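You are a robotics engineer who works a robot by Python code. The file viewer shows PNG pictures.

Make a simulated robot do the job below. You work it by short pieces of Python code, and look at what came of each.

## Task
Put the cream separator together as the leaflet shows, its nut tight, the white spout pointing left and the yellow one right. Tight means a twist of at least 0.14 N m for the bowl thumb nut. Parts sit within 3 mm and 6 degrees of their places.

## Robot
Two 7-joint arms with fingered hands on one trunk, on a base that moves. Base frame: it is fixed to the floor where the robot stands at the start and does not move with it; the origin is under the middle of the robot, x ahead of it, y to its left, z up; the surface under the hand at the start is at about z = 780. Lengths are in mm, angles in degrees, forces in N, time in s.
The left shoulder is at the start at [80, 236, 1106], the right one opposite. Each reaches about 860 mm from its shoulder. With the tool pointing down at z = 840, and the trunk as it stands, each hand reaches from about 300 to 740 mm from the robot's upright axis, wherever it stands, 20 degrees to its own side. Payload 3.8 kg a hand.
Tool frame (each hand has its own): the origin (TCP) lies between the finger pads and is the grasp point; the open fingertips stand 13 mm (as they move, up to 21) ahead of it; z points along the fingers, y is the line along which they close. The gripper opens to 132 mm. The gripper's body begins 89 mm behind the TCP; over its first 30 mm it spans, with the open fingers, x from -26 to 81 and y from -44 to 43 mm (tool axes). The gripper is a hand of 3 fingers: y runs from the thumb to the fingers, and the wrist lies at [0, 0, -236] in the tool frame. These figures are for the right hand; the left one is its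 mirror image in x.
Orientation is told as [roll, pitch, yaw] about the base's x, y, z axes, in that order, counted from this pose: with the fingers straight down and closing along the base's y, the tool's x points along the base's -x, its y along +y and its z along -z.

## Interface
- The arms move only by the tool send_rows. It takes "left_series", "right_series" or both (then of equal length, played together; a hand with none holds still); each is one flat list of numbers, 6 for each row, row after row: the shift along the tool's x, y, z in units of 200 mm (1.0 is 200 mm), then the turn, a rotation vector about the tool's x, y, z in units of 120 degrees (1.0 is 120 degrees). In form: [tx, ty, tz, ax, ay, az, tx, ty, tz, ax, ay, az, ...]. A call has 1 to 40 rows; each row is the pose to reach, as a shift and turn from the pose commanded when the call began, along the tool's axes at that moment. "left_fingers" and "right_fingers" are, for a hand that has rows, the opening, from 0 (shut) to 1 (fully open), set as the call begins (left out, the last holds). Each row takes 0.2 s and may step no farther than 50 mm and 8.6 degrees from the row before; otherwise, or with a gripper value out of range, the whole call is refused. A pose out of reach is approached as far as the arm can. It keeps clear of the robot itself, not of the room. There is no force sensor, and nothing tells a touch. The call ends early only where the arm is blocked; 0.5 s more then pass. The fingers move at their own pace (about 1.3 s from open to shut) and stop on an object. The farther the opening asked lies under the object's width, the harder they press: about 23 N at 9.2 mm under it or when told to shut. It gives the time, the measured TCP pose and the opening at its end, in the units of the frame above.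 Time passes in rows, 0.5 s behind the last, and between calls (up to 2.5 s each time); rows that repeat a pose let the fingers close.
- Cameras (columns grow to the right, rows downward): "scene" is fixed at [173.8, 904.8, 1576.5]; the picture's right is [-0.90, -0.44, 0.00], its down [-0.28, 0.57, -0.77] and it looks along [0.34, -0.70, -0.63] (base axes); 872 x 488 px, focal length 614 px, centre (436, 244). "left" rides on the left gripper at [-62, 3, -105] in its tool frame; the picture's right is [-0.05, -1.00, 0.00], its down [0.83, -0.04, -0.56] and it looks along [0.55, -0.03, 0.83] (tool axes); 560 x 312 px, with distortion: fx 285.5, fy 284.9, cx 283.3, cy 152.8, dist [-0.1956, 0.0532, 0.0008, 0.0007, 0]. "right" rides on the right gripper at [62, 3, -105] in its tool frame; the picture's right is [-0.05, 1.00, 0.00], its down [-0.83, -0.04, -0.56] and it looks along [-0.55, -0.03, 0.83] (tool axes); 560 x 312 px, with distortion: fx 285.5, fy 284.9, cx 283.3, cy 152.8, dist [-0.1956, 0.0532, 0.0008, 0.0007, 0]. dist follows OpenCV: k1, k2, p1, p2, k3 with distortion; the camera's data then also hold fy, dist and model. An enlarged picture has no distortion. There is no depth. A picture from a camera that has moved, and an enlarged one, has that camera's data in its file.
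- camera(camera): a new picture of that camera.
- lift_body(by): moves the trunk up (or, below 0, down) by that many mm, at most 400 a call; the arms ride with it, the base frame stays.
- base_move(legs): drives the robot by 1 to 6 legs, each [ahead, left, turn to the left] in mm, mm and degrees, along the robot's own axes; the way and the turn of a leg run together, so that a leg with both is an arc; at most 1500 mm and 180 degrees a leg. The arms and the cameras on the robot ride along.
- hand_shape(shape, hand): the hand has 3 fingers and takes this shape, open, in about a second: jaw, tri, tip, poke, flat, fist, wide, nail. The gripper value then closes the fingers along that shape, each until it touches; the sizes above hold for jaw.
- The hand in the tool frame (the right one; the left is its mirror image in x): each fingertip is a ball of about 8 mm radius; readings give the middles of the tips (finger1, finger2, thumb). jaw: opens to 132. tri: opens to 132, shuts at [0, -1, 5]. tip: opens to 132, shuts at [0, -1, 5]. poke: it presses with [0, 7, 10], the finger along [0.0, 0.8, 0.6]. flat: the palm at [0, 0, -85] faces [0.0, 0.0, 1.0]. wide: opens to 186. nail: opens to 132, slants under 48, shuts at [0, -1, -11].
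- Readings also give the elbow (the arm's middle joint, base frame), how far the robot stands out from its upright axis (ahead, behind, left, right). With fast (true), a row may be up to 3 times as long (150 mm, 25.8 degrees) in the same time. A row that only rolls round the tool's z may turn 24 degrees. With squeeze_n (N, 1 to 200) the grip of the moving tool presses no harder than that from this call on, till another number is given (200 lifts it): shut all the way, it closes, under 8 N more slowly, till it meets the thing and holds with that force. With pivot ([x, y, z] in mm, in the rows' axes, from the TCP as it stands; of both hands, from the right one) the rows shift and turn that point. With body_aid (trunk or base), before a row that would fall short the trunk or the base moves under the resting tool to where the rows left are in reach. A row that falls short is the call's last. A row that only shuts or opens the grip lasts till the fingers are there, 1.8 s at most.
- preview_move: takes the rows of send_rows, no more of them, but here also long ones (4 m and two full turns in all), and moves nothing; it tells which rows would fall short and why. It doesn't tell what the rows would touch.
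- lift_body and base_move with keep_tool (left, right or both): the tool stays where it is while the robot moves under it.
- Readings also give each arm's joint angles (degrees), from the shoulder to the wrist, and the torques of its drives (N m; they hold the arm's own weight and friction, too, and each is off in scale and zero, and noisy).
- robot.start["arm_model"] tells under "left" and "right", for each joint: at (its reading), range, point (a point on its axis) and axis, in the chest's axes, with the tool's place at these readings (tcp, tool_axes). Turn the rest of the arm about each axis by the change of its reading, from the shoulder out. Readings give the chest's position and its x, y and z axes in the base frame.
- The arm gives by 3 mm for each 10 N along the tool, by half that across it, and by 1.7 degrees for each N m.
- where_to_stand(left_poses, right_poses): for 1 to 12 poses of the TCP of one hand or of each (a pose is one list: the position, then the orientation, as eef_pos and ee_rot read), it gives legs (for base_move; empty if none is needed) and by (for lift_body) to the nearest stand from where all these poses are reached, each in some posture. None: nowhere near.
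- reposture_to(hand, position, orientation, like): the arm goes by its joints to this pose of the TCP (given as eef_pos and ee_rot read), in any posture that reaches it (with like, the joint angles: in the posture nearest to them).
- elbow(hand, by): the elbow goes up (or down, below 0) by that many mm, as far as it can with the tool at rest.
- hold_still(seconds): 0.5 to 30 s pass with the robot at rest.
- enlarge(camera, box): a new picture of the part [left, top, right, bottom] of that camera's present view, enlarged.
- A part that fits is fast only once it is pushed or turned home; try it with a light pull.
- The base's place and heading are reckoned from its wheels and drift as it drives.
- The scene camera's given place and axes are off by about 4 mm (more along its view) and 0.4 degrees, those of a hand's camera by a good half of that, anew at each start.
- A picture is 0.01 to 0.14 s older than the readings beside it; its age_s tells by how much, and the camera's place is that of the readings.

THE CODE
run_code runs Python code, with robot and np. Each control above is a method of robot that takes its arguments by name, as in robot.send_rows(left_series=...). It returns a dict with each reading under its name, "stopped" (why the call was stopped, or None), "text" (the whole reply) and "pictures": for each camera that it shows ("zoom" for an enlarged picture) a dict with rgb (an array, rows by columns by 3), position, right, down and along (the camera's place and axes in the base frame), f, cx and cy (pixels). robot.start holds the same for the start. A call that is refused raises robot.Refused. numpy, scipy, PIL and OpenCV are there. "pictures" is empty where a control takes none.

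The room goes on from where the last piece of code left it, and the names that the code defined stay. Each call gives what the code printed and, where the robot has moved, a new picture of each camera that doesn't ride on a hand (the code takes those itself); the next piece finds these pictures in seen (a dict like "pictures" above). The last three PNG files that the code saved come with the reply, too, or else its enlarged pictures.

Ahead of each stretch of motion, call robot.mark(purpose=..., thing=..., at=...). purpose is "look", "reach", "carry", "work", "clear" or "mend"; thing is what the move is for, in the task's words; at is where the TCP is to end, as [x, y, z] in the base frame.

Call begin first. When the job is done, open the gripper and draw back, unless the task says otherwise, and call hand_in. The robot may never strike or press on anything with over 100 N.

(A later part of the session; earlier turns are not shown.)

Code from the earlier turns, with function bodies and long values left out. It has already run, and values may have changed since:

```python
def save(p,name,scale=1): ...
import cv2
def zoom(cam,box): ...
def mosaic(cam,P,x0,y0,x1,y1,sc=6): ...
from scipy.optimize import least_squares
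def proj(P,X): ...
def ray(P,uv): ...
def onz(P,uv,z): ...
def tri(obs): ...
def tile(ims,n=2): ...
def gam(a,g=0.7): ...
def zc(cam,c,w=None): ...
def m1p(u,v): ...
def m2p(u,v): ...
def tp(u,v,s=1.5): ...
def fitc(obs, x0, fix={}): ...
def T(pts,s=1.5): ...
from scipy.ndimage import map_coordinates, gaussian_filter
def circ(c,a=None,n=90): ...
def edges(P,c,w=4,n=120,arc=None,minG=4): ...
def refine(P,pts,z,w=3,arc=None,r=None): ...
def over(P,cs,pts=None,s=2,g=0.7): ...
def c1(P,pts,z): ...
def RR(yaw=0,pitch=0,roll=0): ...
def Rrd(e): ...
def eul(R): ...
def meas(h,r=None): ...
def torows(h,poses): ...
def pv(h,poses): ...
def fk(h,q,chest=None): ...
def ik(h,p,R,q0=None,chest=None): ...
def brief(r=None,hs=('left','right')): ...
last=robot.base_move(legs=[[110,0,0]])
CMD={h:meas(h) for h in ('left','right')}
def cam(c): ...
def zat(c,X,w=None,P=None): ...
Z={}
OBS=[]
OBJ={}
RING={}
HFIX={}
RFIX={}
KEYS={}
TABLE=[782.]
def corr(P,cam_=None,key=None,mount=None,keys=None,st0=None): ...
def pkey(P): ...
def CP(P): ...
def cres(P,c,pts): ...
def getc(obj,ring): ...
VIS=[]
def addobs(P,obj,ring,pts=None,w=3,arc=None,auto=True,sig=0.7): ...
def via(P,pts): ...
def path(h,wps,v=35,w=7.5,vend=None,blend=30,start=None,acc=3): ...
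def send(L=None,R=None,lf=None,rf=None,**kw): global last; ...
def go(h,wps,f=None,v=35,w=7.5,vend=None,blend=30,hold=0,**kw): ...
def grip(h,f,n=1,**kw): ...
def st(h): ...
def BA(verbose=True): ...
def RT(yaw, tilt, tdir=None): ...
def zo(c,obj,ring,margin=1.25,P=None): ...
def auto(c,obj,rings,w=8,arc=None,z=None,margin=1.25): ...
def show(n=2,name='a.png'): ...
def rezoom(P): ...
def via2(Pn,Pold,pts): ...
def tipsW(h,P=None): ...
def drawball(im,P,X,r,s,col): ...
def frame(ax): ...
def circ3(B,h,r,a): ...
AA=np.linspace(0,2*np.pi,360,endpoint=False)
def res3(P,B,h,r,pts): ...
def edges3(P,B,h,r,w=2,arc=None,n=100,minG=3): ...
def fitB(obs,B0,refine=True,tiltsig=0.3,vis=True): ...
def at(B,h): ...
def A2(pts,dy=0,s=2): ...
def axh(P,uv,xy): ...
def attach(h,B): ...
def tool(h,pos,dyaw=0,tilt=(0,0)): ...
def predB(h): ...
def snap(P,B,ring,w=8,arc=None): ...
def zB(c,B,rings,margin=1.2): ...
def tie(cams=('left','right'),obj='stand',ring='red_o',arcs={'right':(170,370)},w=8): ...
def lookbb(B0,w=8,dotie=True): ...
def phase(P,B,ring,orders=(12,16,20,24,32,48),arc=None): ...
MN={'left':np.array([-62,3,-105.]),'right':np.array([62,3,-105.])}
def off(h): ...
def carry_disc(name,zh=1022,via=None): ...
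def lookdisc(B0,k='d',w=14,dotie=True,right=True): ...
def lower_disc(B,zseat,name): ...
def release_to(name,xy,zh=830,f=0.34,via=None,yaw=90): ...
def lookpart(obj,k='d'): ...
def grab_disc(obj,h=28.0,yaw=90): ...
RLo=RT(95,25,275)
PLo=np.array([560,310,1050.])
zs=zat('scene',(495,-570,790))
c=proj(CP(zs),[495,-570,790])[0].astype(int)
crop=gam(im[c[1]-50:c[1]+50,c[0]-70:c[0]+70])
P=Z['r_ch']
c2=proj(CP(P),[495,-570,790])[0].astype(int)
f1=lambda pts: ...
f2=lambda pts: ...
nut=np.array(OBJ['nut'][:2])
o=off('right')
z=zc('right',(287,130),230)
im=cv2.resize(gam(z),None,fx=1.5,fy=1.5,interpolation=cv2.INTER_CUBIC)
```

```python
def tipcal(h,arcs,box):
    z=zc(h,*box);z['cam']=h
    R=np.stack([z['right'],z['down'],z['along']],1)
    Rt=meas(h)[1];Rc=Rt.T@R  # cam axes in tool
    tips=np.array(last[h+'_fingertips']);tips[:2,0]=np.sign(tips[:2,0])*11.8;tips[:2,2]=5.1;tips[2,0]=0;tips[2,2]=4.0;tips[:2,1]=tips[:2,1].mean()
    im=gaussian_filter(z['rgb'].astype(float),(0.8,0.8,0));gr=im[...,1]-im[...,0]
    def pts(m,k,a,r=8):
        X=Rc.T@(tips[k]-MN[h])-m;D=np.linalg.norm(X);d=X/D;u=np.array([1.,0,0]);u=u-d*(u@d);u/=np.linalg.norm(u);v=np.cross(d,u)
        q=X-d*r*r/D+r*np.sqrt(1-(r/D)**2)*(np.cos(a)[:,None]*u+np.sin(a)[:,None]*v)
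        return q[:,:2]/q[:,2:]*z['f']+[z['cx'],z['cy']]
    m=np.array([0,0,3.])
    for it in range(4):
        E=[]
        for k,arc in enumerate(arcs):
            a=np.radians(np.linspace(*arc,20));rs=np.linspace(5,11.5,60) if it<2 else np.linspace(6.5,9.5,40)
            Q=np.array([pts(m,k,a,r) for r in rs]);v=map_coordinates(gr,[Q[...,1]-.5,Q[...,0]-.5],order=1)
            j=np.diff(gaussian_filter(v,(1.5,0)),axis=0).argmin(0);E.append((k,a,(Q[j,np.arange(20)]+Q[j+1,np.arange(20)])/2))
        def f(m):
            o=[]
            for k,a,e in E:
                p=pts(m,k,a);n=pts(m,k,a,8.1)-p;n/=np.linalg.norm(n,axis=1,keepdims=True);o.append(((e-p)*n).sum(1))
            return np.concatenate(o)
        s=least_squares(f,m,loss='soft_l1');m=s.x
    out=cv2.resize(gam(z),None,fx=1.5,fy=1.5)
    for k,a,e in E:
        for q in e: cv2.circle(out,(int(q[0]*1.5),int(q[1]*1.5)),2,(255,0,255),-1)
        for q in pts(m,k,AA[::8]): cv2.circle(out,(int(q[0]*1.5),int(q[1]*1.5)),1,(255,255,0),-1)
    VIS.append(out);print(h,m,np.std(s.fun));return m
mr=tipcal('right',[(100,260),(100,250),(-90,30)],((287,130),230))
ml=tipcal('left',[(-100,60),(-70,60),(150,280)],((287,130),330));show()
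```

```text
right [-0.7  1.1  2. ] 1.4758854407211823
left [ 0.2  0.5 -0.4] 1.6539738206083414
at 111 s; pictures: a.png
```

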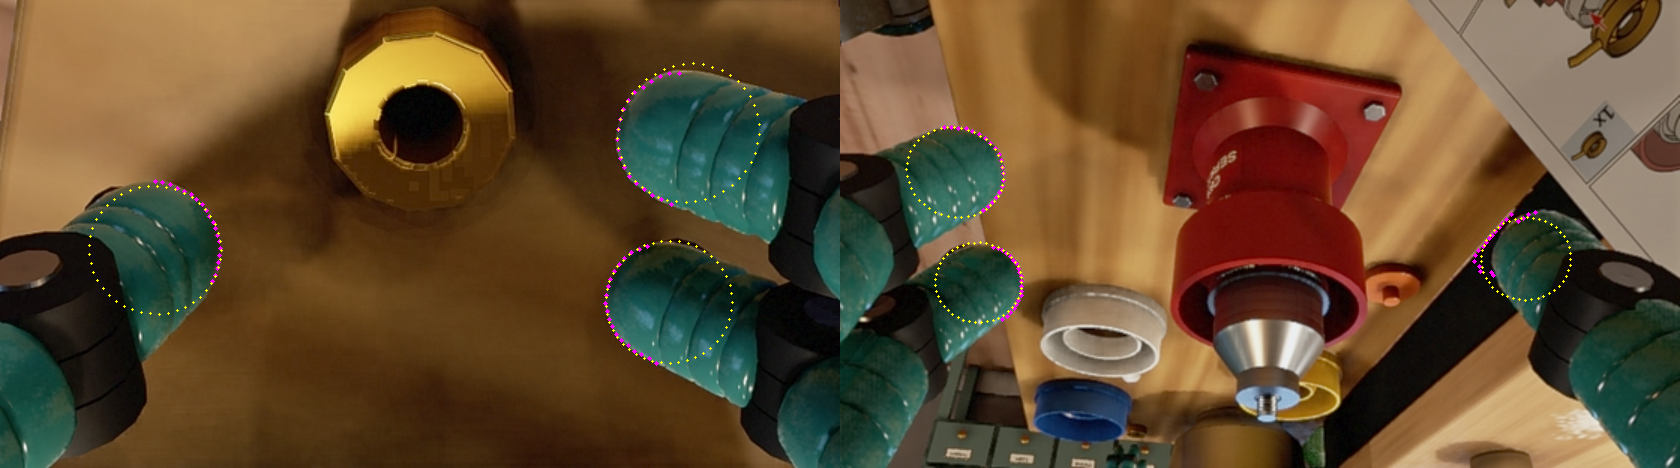

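```python
def offR():
    P=cam('right');P['cam']='right';Q=CP(P);Rt=CMD['right'][1];C=np.stack([P['right'],P['down'],P['along']],1)
    return Q['position']-Rt@MN['right']-C@np.array([-1.0,1.4,2.4])-CMD['right'][0]
o=offR();print(o)
g=np.array([*OBJ['nut'][:2],TABLE[0]+14.6])-1.3*RR(18)[:,1]-o;print(g)
send(R=path('right',[(g,RR(18))],v=14,vend=2));st('right')
grip('right',0.0,squeeze_n=8)
z=zc('right',(287,135),200);z['cam']='right';zs=zat('scene',(495,-570,800))
save(tile([cv2.resize(gam(z),None,fx=1.5,fy=1.5),gam(zs)]),'a.png')
```

```text
[ 0.1 -1.5 -0.6]
[ 496.7 -567.4  793.6]
t 112.4 right [ 496.5 -566.9  793.1] [-0.1 -0.3 18.1] err [-0.2  0.5 -0.5] [-0.  -0.3  0.1] w 50.3 tips [[11.6, 33.2, 4.8], [-11.7, 32.6, 5.0], [0.4, -32.3, 4.0]]
    q [68.5, 108.3, -74.6, 94.6, 106.4, -59.2, -106.2] tq [7.25, 12.25, 5.52, -2.69, 0.11, -0.01, -0.07] chest [133.7, -0.1, 1102.7]
t 114.1 right [ 496.6 -566.8  793.4] [-0.1 -0.3 18.1] err [-0.1  0.6 -0.2] [-0.  -0.3  0.1] w 24.8 tips [[11.6, 22.8, 5.1], [-11.7, 17.2, 4.8], [0.2, -22.5, 3.5]]
    q [68.5, 108.3, -74.6, 94.7, 106.4, -59.2, -106.1] tq [6.82, 12.51, 4.98, -2.14, 0.02, 0.16, -0.05] chest [133.7, -0.1, 1102.6]
at 114 s; pictures: scene, a.png
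```

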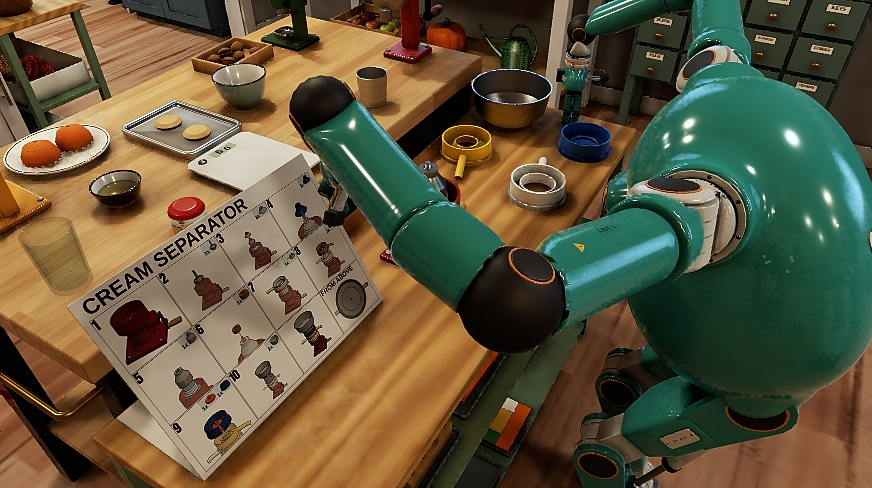

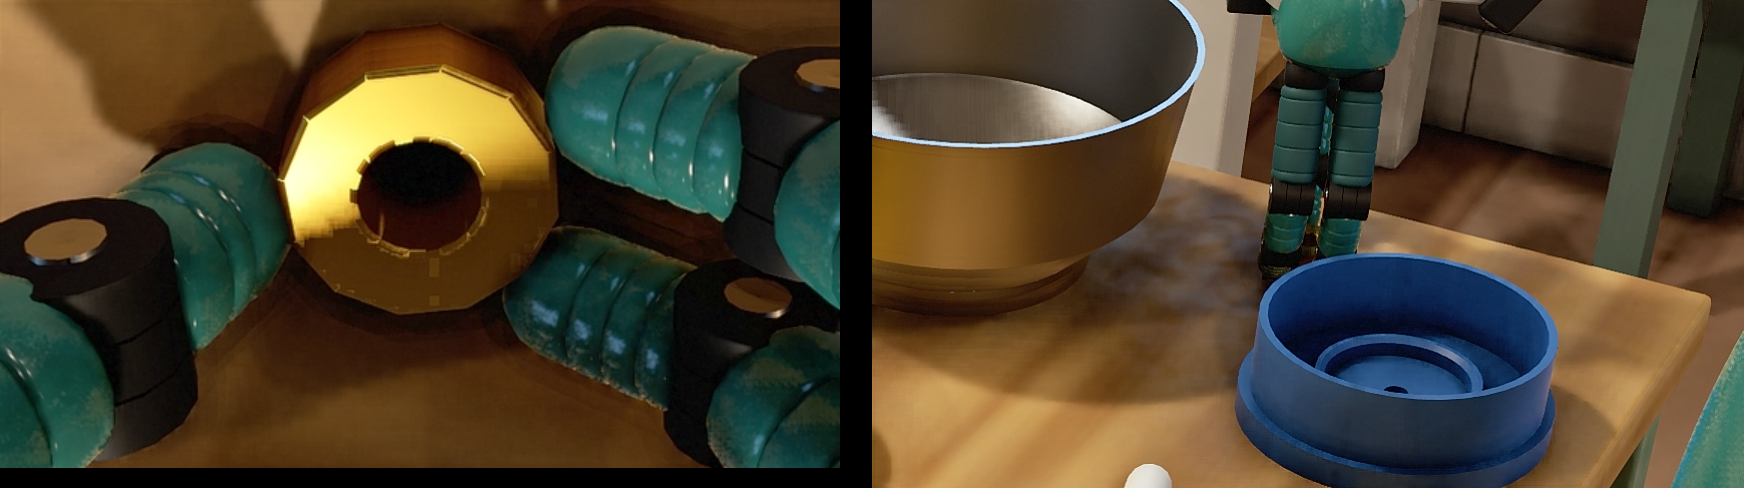

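```python
RING['nut_top']=[11.5,15.0]
B=fitB([(z,'nut_top',T([(280,180),(304,118),(366,67),(442,63),(512,92),(553,150),(557,225),(537,265),(487,305),(410,315),(338,297),(291,243)]),'keep')],[496.4,-567.6,778.4,0,0],tiltsig=0.01)
def intool(X,h='right',m=np.array([-1.0,1.4,2.4])):
    P=cam(h);P['cam']=h;Q=CP(P);Rt=CMD[h][1];C=np.stack([P['right'],P['down'],P['along']],1)
    return Rt.T@(X-Q['position'])+MN[h]+Rt.T@C@m
print(intool(at(B,11.5)));VIS.clear()
mr2=tipcal('right',[(130,260),(100,200),(-90,-10)],((287,135),200));show()
```

```text
B [ 497.6 -568.9  779.8] tilt deg [-0.4 -0.1] res [(12, 0.89)]
[1.8 0.3 2.9]
right [-2.3  0.5  6. ] 4.337503779278707
at 114 s; pictures: a.png
```

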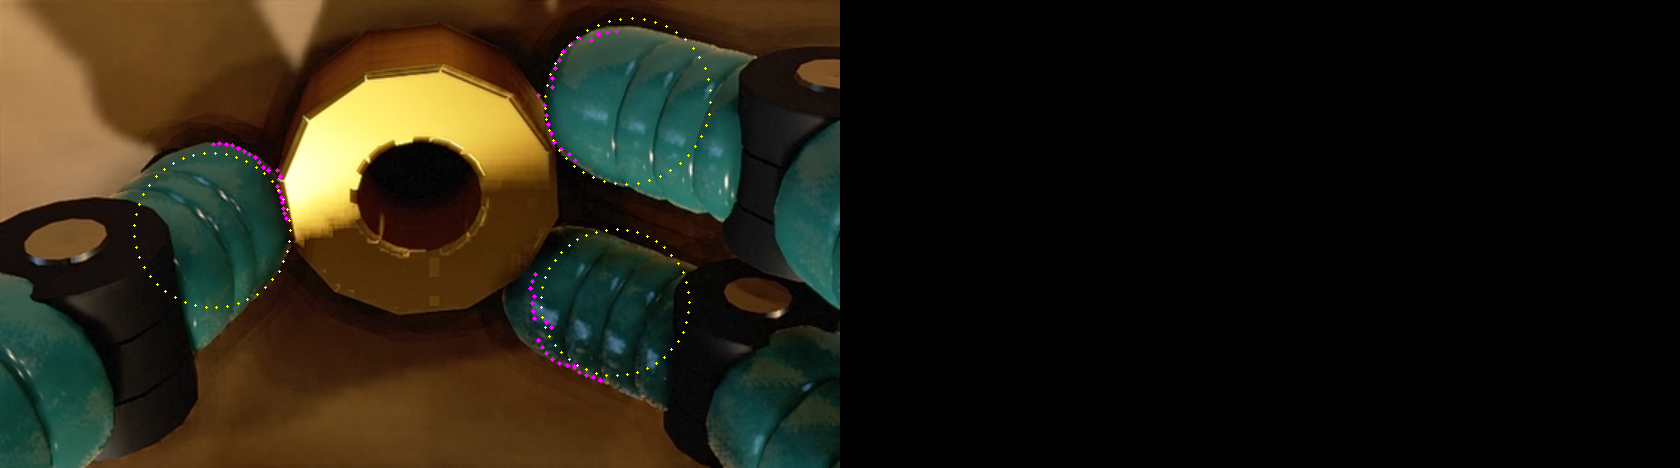

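```python
AX=np.array(OBJ['stand'][:2]);attach('right',B)
Y0=140
tg=tool('right',[*AX,992],dyaw=Y0-18);tg=(tg[0],RR(Y0))
p0=CMD['right'][0]
ps=path('right',[((p0[0]-4,p0[1],900),RR(18)),((530,-300,1025),RR(70)),((tg[0][0],tg[0][1],1025),RR(Y0)),tg],v=36,w=8.2,blend=30,vend=4)
ps=[(p0+[0,0,5],RR(18))]+[q for q in ps if q[0][2]>p0[2]+8]
t=pv('right',ps);print(t,len(ps))
if t.startswith('every'):
    robot.mark(purpose='carry',thing='bowl thumb nut',at=list(map(float,tg[0])))
    send(R=ps);st('right')
    save(tile([gam(cam('left')),gam(cam('right'))],1),'b.png',1.5)
    z=zc('right',(287,125),230);z['cam']='right';zl=zat('left',(*AX,990));save(tile([gam(z),gam(zl)]),'a.png',1.5)
```

```text
every row is in reach
right fingertips at the last pose, as now bent (base frame): [[594.0, 35.0, 1001.0], [578.0, 53.0, 1001.0], [613.0, 76.0, 1002.0]] 28
t 120.1 right [ 599.9   59.9 1005.2] [ -0.4   0.3 139.8] err [ 0.5  0.4 -0.7] [ 0.1 -0.5 -0.2] w 22.3 tips [[11.9, 21.3, 5.3], [-12.1, 17.0, 4.6], [-0.2, -18.2, 4.1]]
    q [123.2, 29.2, -67.8, 76.1, 98.8, -100.5, -154.4] tq [17.88, 6.39, 5.98, -0.94, 0.03, 0.15, 0.0] chest [133.8, 0.0, 1102.5]
at 120 s; pictures: scene, b.png, a.png
```

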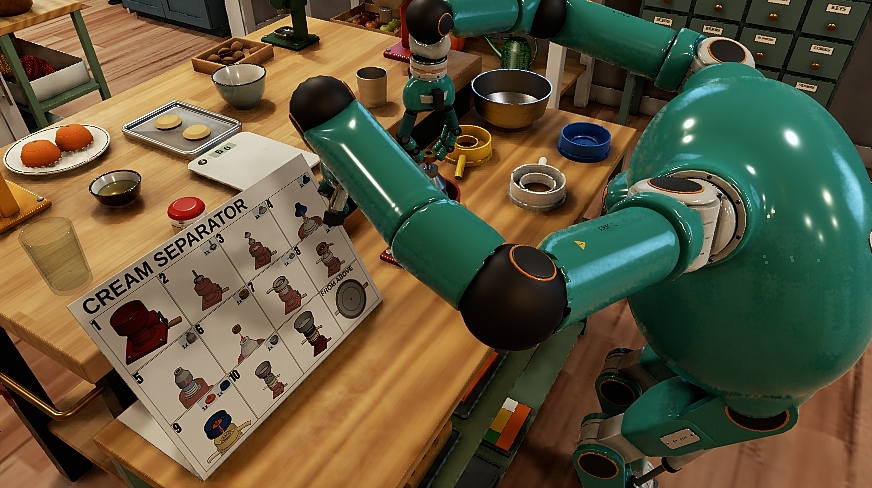

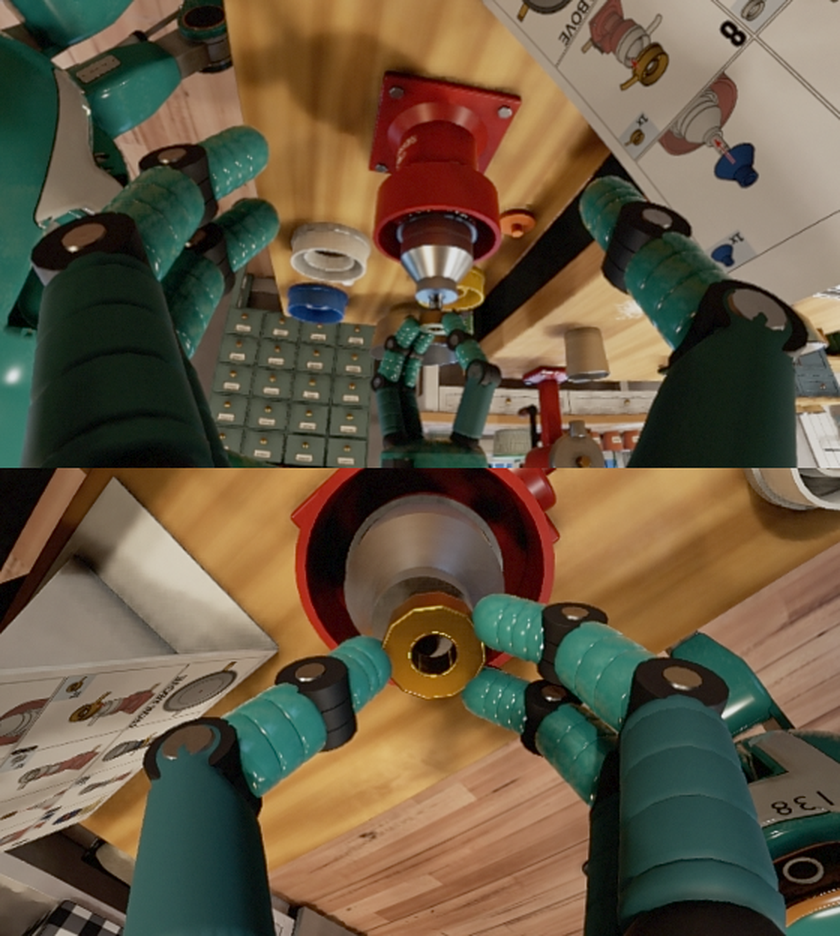

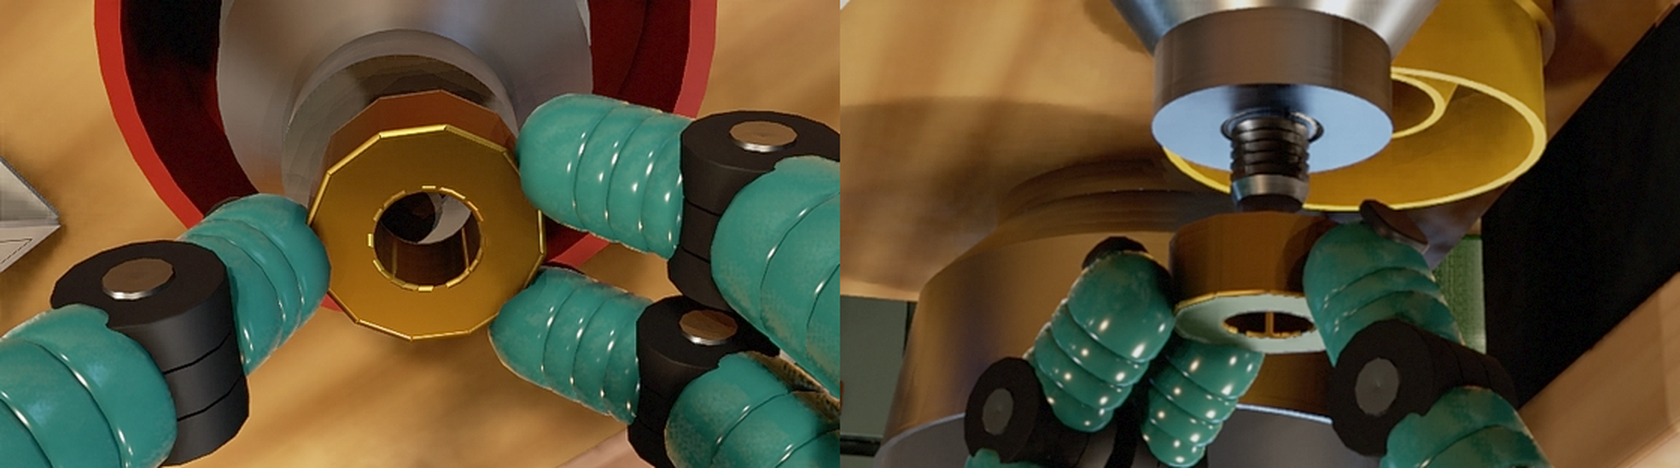

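```python
OBJ['hood2']=[*AX,908.0]
auto('right','stand','red_o',w=10);auto('left','stand','red_o',arc=(-10,190));auto('left','hood2','hood_top',w=5,z=zl);auto('right','hood2','hood_top',w=10,z=z,arc=(240,400));auto('left','hood2','hood_sh',w=4,arc=(0,180))
BA(['stand','hood2'])
B=fitB([(z,'nut_top',T([(307,222),(327,165),(380,130),(446,125),(506,148),(541,205),(545,258),(520,303),(478,332),(412,339),(351,320),(318,275)]),'keep'),
        (z,'nut_foot',T([(331,133),(379,100),(441,90),(496,112)]),'keep'),
        (zl,'nut_top',T([(1174,314),(1195,298),(1240,290),(1300,294),(1200,342),(1260,353),(1310,351)]),'keep'),
        (zl,'nut_foot',T([(1171,236),(1195,219),(1240,211),(1300,214)]),'keep')],predB('right'),refine=False)
print(intool(at(B,11.5)));show()
```

```text
stand red_o [596.2  62.4 918.4  61.4] 0.17 20
stand red_o [601.4  60.9 918.4  59.8] 0.07 20
hood2 hood_top [601.6  60.7 973.4  18. ] 0.03 20
hood2 hood_top [599.8  61.  973.4  18.1] 0.09 20
hood2 hood_sh [601.5  61.3 940.7  32.9] 0.06 20
mount scene -1.06 -2.79 0.96 -0.49 -0.05 -0.03 | sd 0.97 0.94 1.13 0.04 0.04 0.04
mount left -0.69 -0.55 6.64 0.01 -0.01 0.00 | sd 0.31 0.53 0.72 0.04 0.04 0.05
mount right -1.75 2.36 3.87 -0.05 -0.14 0.01 | sd 0.41 0.66 0.69 0.04 0.05 0.04
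table 777.8 sd 0.9
 obj hood2 600.91 59.30 906.60 | sd 0.28 0.35 1.07
 obj stand 600.13 61.03 | sd 0.26 0.25
 key left 548.80 409.40 1117.90 : -1.06 1.04 0.17 -0.02 -0.02 -0.01
 key right 642.40 16.20 1109.60 : 1.16 -1.44 -0.01 -0.02 -0.11 -0.00
 key left 548.90 409.40 1117.90 : -0.66 0.68 0.06 0.01 0.03 -0.02
bad: [('left', 'bd', 'bd_foot', 2.9), ('scene', 'ch', 'ch_foot', 2.2), ('scene', 'hood', 'hood_sh', 2.3), ('right', 'nut', 'nut_top', 2.2), ('right', 'nut', 'nut_hole', 1.2), ('right', 'stand', 'red_o', 2.1)]
B [599.3  56.4 989.5] tilt deg [ 2.1 -0. ] res [(12, 0.97), (4, 0.88), (7, 1.19), (4, 0.76)]
[3.2 0.1 2.9]
at 120 s; pictures: a.png
```

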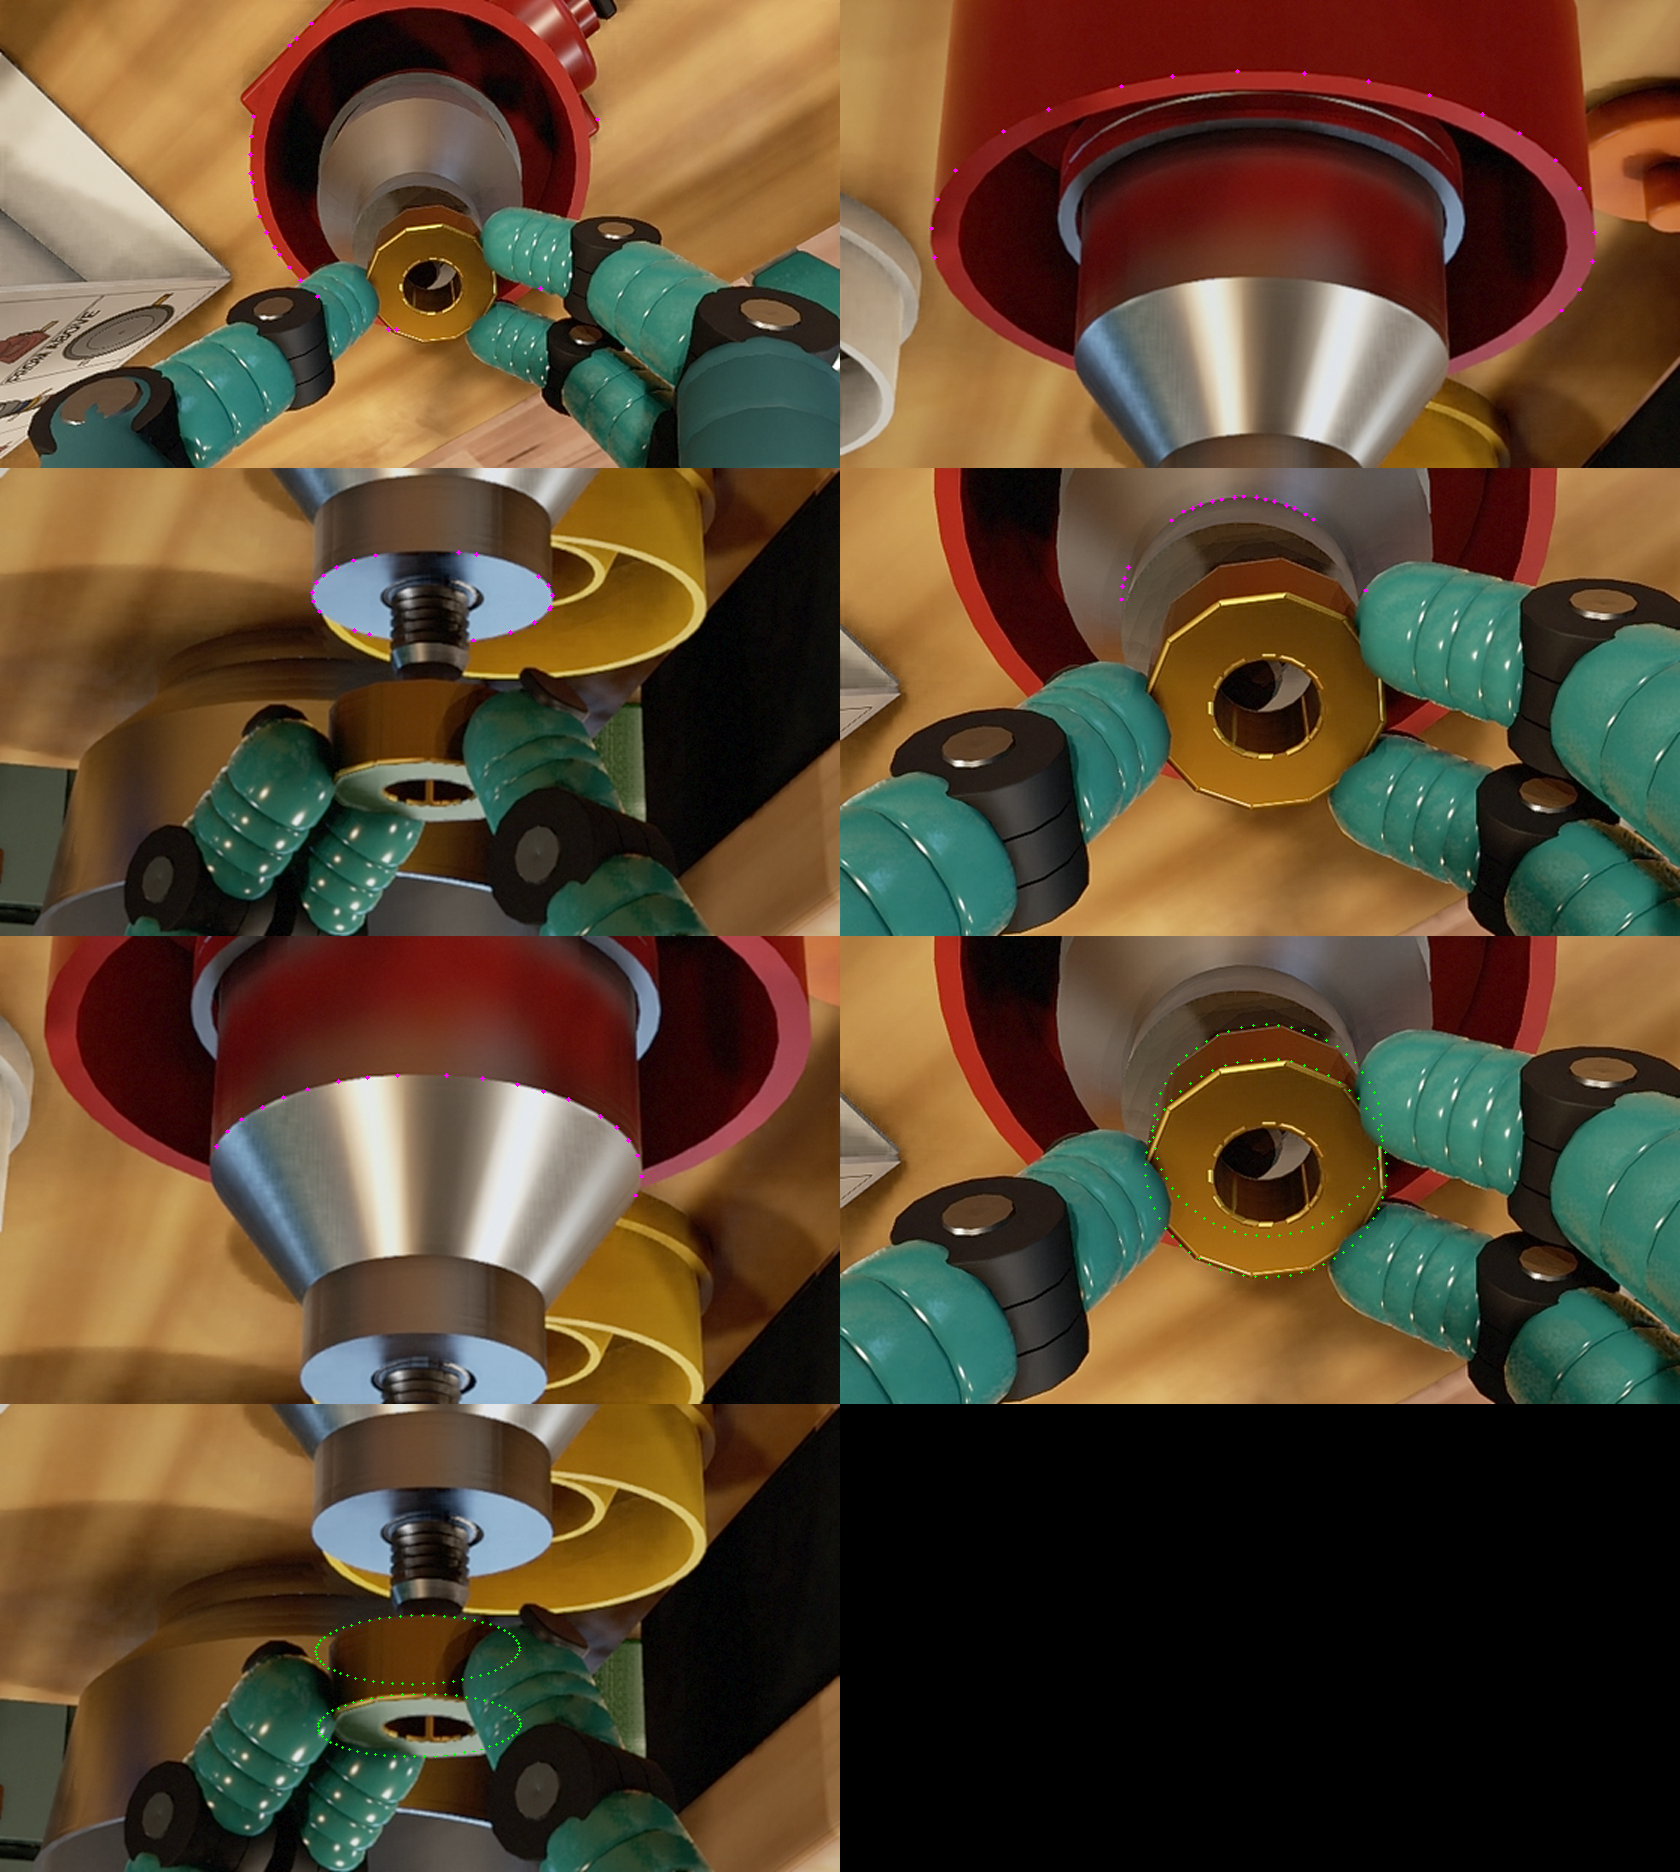

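```python
kk=pkey(z);oP=[o for o in OBS if o['key']==kk and o['ring']=='red_o'][0]['P']
OBS[:]=[o for o in OBS if o['key']!=kk]
z3=zc('right',(283,75),300);z3['cam']='right'
KEYS.pop(kk,None)
E=addobs(z3,'stand','red_o',via2(z3,oP,T([(251,160),(275,250),(268,88),(325,25),(520,32),(575,100),(590,170),(541,289)])),w=4)
Ei=addobs(z3,'stand','red_i',via2(z3,oP,T([(265,160),(290,250),(282,92),(335,36),(420,7),(510,40),(562,103),(575,170)])),w=3)
BA(['stand','hood2','red_i'])
VIS.append(over(CP(z3),[getc('hood2','hood_top'),getc('hood2','hood_sh')],np.vstack([E,Ei]),s=1.5))
B=fitB([(z,'nut_top',T([(307,222),(327,165),(380,130),(446,125),(506,148),(541,205),(545,258),(520,303),(478,332),(412,339),(351,320),(318,275)]),'keep'),
        (z,'nut_foot',T([(331,133),(379,100),(441,90),(496,112)]),'keep'),
        (zl,'nut_top',T([(1174,314),(1195,298),(1240,290),(1300,294),(1200,342),(1260,353),(1310,351)]),'keep'),
        (zl,'nut_foot',T([(1171,236),(1195,219),(1240,211),(1300,214)]),'keep')],predB('right'),refine=False)
print(intool(at(B,11.5)));show()
```

```text
stand red_o [595.3  65.  917.9  60.1] 0.4 20
stand red_i [598.2  62.6 921.8  53.6] 0.05 20
mount scene -1.10 -2.26 1.14 -0.49 -0.03 -0.02 | sd 0.98 0.94 1.14 0.04 0.05 0.04
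mount left -0.88 -0.80 7.09 0.01 -0.01 0.03 | sd 0.31 0.53 0.72 0.04 0.04 0.05
mount right -1.66 1.46 3.92 -0.08 -0.12 0.03 | sd 0.41 0.66 0.69 0.04 0.05 0.04
table 777.2 sd 0.9
 obj hood2 600.19 59.92 906.26 | sd 0.34 1.15 1.17
 obj stand 599.88 60.99 | sd 0.26 0.25
 ring red_i 134.49 56.16 | sd 1.01 0.29
 key left 548.80 409.40 1117.90 : -1.07 1.36 0.04 -0.02 -0.01 -0.02
 key left 548.90 409.40 1117.90 : -1.02 1.21 0.14 0.02 -0.00 -0.03
 key right 642.40 16.20 1109.60 : 3.24 -2.81 -0.70 -0.06 -0.08 -0.00
bad: [('left', 'bd', 'bd_foot', 2.9), ('scene', 'ch', 'ch_foot', 2.2), ('scene', 'hood', 'hood_sh', 2.3), ('right', 'nut', 'nut_top', 2.2), ('right', 'nut', 'nut_hole', 1.2)]
B [601.7  54.4 988.1] tilt deg [0.4 0.2] res [(12, 1.2), (4, 0.8), (7, 0.76), (4, 2.17)]
[2.8 0.4 3.1]
at 120 s; pictures: a.png
```

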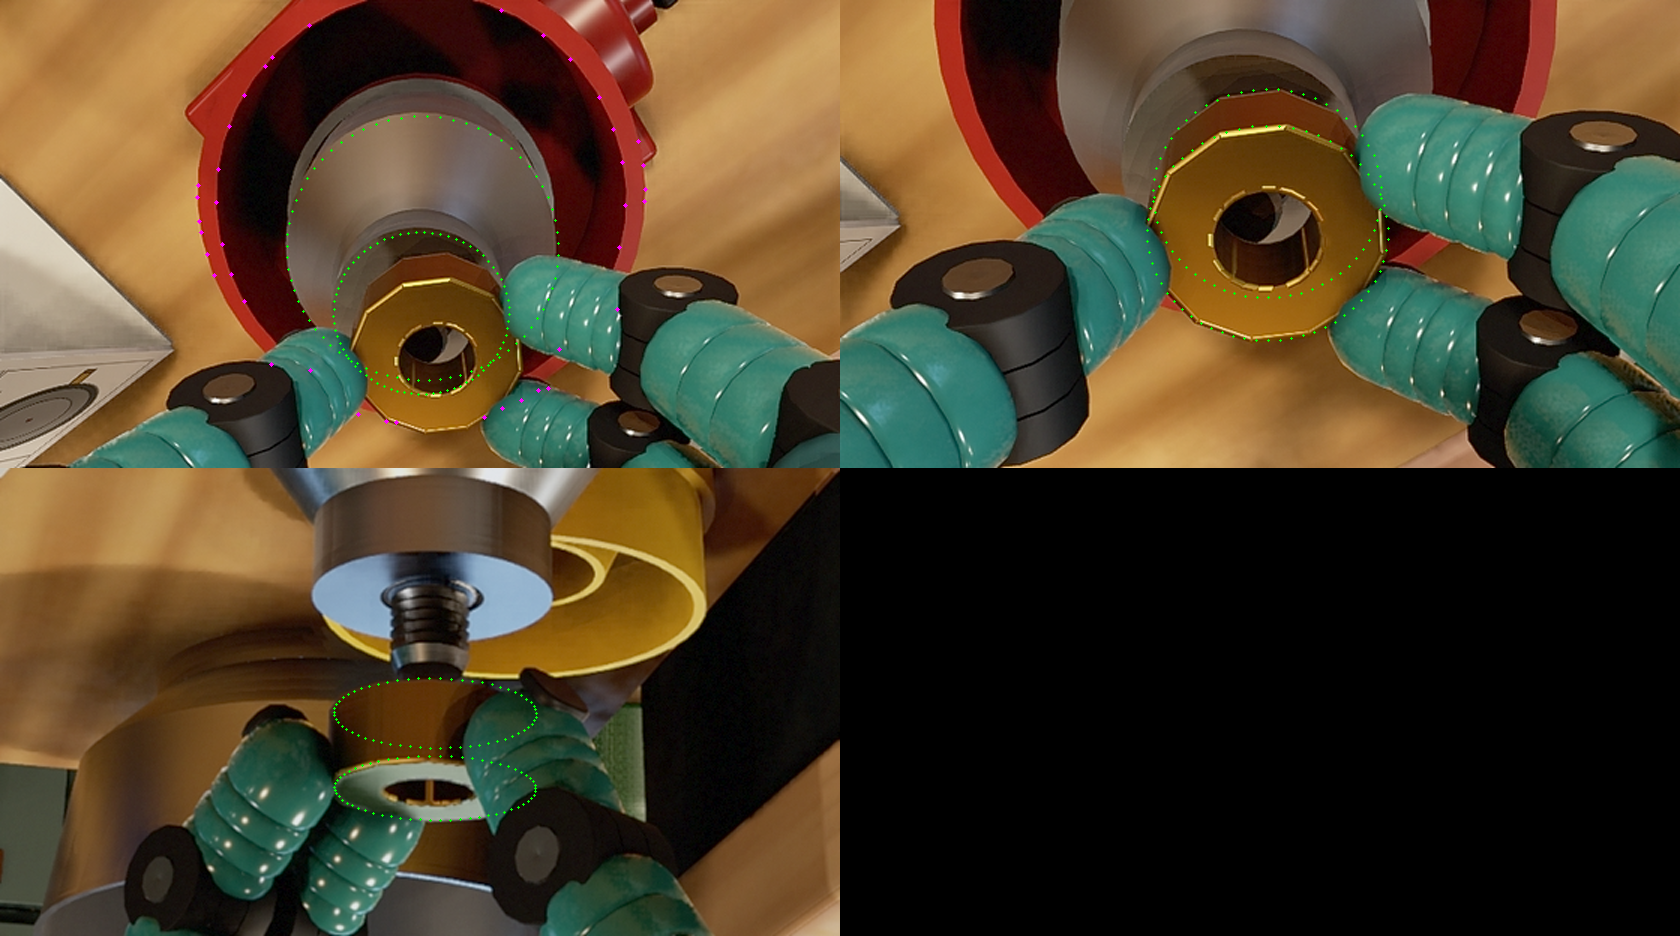

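```python
OBS[:]=[o for o in OBS if o['key']!=kk and o['obj']!='hood2'];KEYS.pop(kk,None);BA(['stand'])
AX=np.array(OBJ['stand'][:2]);ZR=getc('stand','red_o')[2];print(AX,ZR)
KNOWN={'red_o':(ZR,60.),'red_i':(ZR,55.),'hood_sh':(ZR+22.2,33.15),'hood_top':(ZR+55.0,18.05)}
def tiecam(z,names,w=8,vis=True):
    k0=pkey(z);KEYS.pop(k0,None);Bs=np.r_[AX,0,0,0]
    rings=[(KNOWN[n[0]],n[1]) if isinstance(n,tuple) else (KNOWN[n],None) for n in names]
    im=gaussian_filter(z['rgb'].astype(float),(1,1,0));gy,gx=np.gradient(im,axis=(0,1))
    Pc=CP(z);X=[];X2=[]
    for (h,r),arc in rings:
        a=np.linspace(0,2*np.pi,90,endpoint=False) if arc is None else np.radians(np.linspace(*arc,60))
        X.append(circ3(Bs,h,r,a));X2.append(circ3(Bs,h,r,a+1e-3))
    X=np.vstack(X);t=proj(Pc,np.vstack(X2))-proj(Pc,X);t/=np.linalg.norm(t,axis=1,keepdims=True);best=(-1,None)
    for du in np.arange(-w,w+.1,.4):
        for dv in np.arange(-w,w+.1,.4):
            d=du*Pc['right']+dv*Pc['down'];p=proj(Pc,X-d);u=np.round(p[:,0]-.5).astype(int);v=np.round(p[:,1]-.5).astype(int);m=(u>0)&(v>0)&(u<im.shape[1])&(v<im.shape[0])
            s=np.sqrt(np.linalg.norm(gx[v[m],u[m]]*t[m,1:2]-gy[v[m],u[m]]*t[m,0:1],axis=1)).sum()
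            if s>best[0]:best=(s,d)
    k=np.r_[best[1],0,0,0]
    for ww in (3,2,1.5):
        Q=corr(z,key=k0,keys={k0:k});E=[edges3(Q,Bs,h,r,ww,arc) for (h,r),arc in rings]
        def f(k):
            Q=corr(z,key=k0,keys={k0:k})
            return np.concatenate([res3(Q,Bs,h,r,e)*.5 for ((h,r),arc),e in zip(rings,E) if len(e)]+[k[:3]/2.5*.3,k[3:]/0.1*.3])
        k=least_squares(f,k,loss='soft_l1',f_scale=0.2).x
    KEYS[k0]=k;Q=CP(z)
    print('tie',z['cam'],k[:3],(k[3:]*100).round(),[(len(e),round(float(np.median(np.abs(res3(Q,Bs,h,r,e)))),2)) for ((h,r),arc),e in zip(rings,E) if len(e)])
    if vis: VIS.append(over(Q,[np.r_[AX,h,r] for (h,r),_ in rings],s=1.5))
tiecam(z3,['red_o','red_i','hood_sh'],6)
zl3=zat('left',(*AX,945),130);tiecam(zl3,[('red_o',(-20,200)),('red_i',(-20,200)),('hood_sh',(0,180)),'hood_top'],4)
nobs=[(z,'nut_top',T([(307,222),(327,165),(380,130),(446,125),(506,148),(541,205),(545,258),(520,303),(478,332),(412,339),(351,320),(318,275)]),'keep'),
        (z,'nut_foot',T([(331,133),(379,100),(441,90),(496,112)]),'keep'),
        (zl,'nut_top',T([(1174,314),(1195,298),(1240,290),(1300,294),(1200,342),(1260,353),(1310,351)]),'keep'),
        (zl,'nut_foot',T([(1171,236),(1195,219),(1240,211),(1300,214)]),'keep')]
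RING['nut_top']=[11.5,15];B=fitB(nobs,predB('right'),refine=False)
print(intool(at(B,11.5)));show()
```

```text
mount scene -0.98 -3.41 0.75 -0.48 -0.06 -0.03 | sd 0.99 0.97 1.14 0.04 0.05 0.04
mount left -0.58 -0.08 5.90 0.01 0.00 0.00 | sd 0.32 0.55 0.75 0.04 0.05 0.05
mount right -2.12 3.02 3.49 -0.08 -0.11 0.01 | sd 0.44 0.70 0.70 0.04 0.05 0.04
table 778.7 sd 0.9
 obj stand 600.35 60.97 | sd 0.27 0.27
 key right 434.20 -584.30 936.60 : -1.72 -0.68 0.02 -0.01 0.04 -0.01
 key left 548.80 409.40 1117.90 : -1.01 0.63 0.28 -0.02 -0.02 -0.01
 key left 548.90 409.40 1117.90 : -0.90 0.63 0.35 -0.00 0.01 -0.03
bad: [('left', 'bd', 'bd_foot', 2.8), ('scene', 'ch', 'ch_foot', 2.2), ('scene', 'hood', 'hood_sh', 2.1), ('right', 'nut', 'nut_top', 2.1), ('right', 'nut', 'nut_hole', 1.3)]
[600.3  61. ] 918.7446739949428
tie right [ 2.  -2.1 -1.9] [  5. -44.  -0.] [(34, 0.31), (37, 0.24), (44, 0.31)]
tie left [-1.6  0.7  0.1] [ -1. -17.  -1.] [(67, 0.24), (78, 0.25), (100, 0.24), (88, 0.27)]
B [601.6  56.  989.9] tilt deg [ 0.  -0.2] res [(12, 2.26), (4, 1.24), (7, 0.55), (4, 1.87)]
[ 4.1 -0.3  1.3]
at 120 s; pictures: a.png
```

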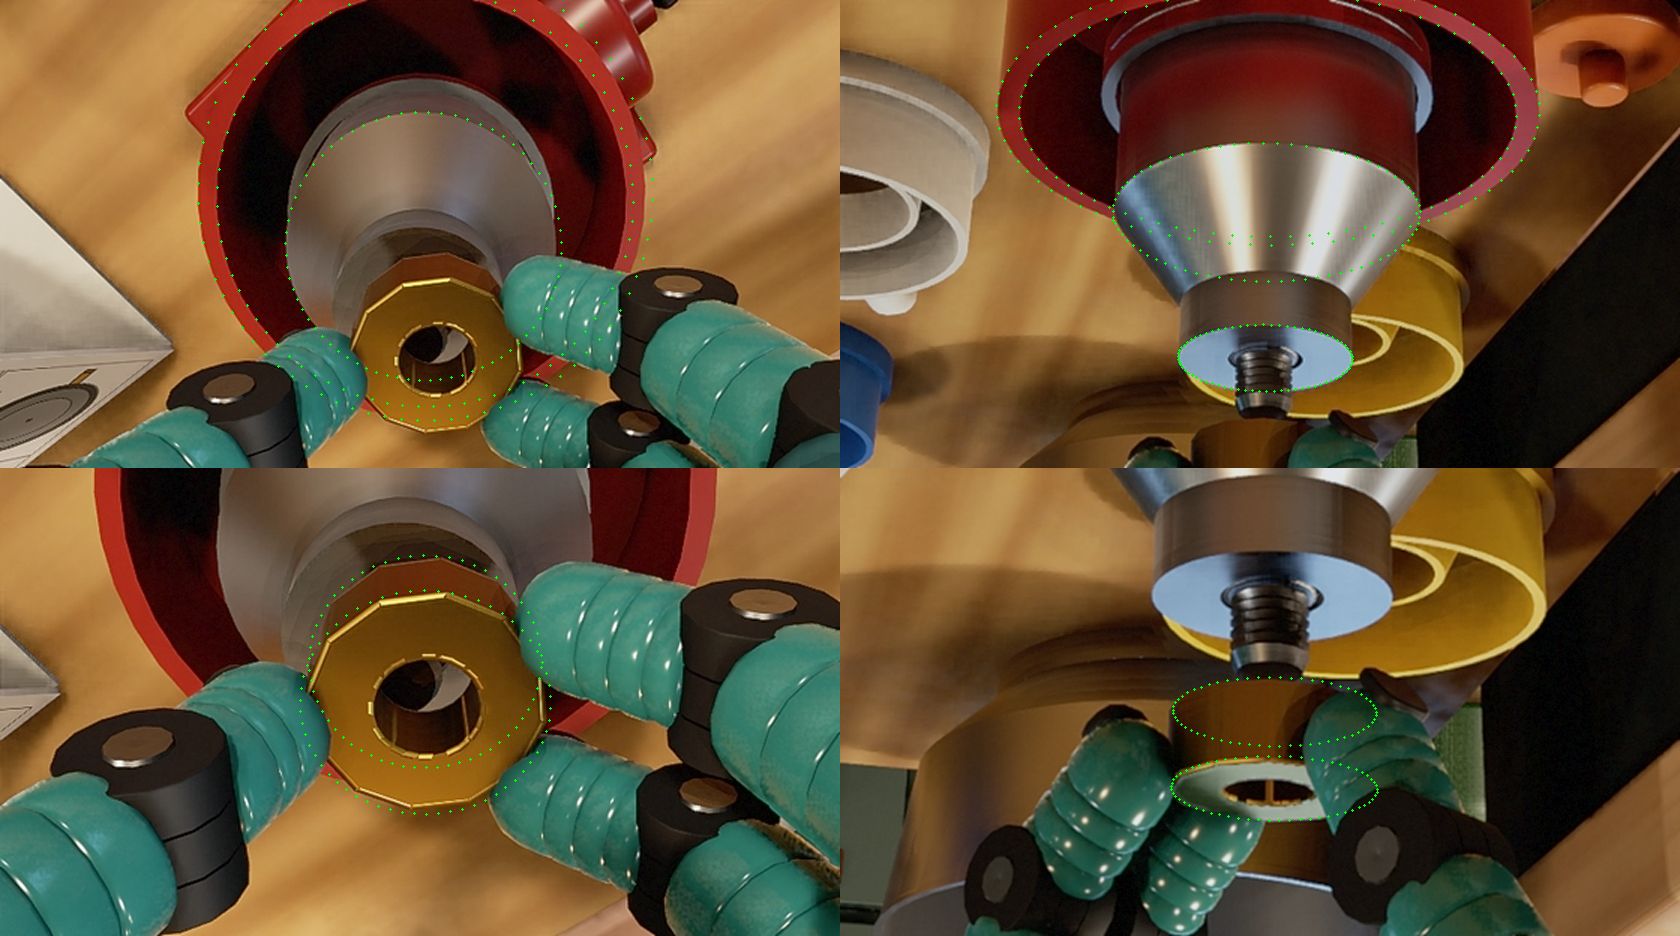

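```python
def tiecam(z,names,w=6,vis=True,wa=6):
    k0=pkey(z);KEYS.pop(k0,None);Bs=np.r_[AX,0,0,0]
    rings=[(KNOWN[n[0]],n[1]) if isinstance(n,tuple) else (KNOWN[n],None) for n in names]
    im=gaussian_filter(z['rgb'].astype(float),(1,1,0));gy,gx=np.gradient(im,axis=(0,1))
    Pc=CP(z);X=[];X2=[]
    for (h,r),arc in rings:
        a=np.linspace(0,2*np.pi,90,endpoint=False) if arc is None else np.radians(np.linspace(*arc,60))
        X.append(circ3(Bs,h,r,a));X2.append(circ3(Bs,h,r,a+1e-3))
    X=np.vstack(X);t=proj(Pc,np.vstack(X2))-proj(Pc,X);t/=np.linalg.norm(t,axis=1,keepdims=True);best=(-1,None)
    e3=X.mean(0)-Pc['position'];e3/=np.linalg.norm(e3);e1=Pc['right']-e3*(e3@Pc['right']);e1/=np.linalg.norm(e1);e2=np.cross(e3,e1)
    for da in np.arange(-wa,wa+.1,1.5):
      for du in np.arange(-w,w+.1,.5):
        for dv in np.arange(-w,w+.1,.5):
            d=du*e1+dv*e2+da*e3;p=proj(Pc,X-d);u=np.round(p[:,0]-.5).astype(int);v=np.round(p[:,1]-.5).astype(int);m=(u>0)&(v>0)&(u<im.shape[1])&(v<im.shape[0])
            s=np.sqrt(np.linalg.norm(gx[v[m],u[m]]*t[m,1:2]-gy[v[m],u[m]]*t[m,0:1],axis=1)).sum()
            if s>best[0]:best=(s,d)
    k=np.r_[best[1],0,0,0]
    for ww in (2.5,2,1.5):
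        Q=corr(z,key=k0,keys={k0:k});E=[edges3(Q,Bs,h,r,ww,arc) for (h,r),arc in rings]
        def f(k):
            Q=corr(z,key=k0,keys={k0:k})
            return np.concatenate([res3(Q,Bs,h,r,e)*.3 for ((h,r),arc),e in zip(rings,E) if len(e)]+[k[:3]/2.5*.3,k[3:]/0.08*.3])
        k=least_squares(f,k,loss='soft_l1',f_scale=0.2).x
    KEYS[k0]=k;Q=CP(z)
    print('tie',z['cam'],k[:3],(k[3:]*100).round(),[(len(e),round(float(np.median(np.abs(res3(Q,Bs,h,r,e)))),2)) for ((h,r),arc),e in zip(rings,E) if len(e)])
    if vis: VIS.append(over(Q,[np.r_[AX,h,r] for (h,r),_ in rings],s=1.5))
tiecam(z3,['red_o','red_i','hood_sh'],5)
tiecam(zl3,[('red_o',(-20,200)),('red_i',(-20,200)),('hood_sh',(0,180)),'hood_top'],3,wa=1.5)
B=fitB(nobs,predB('right'),refine=False)
print(intool(at(B,11.5)));show()
```

```text
tie right [ 3.2 -2.   1.5] [-32.  -5.  -0.] [(55, 0.22), (67, 0.23), (63, 0.25)]
tie left [-1.6  0.7  0.1] [ -1. -14.  -1.] [(68, 0.25), (78, 0.25), (100, 0.23), (88, 0.28)]
B [601.   56.3 990.1] tilt deg [-0.4 -0.8] res [(12, 0.9), (4, 0.47), (7, 0.5), (4, 0.64)]
[2.7 0.8 4.5]
at 120 s; pictures: a.png
```

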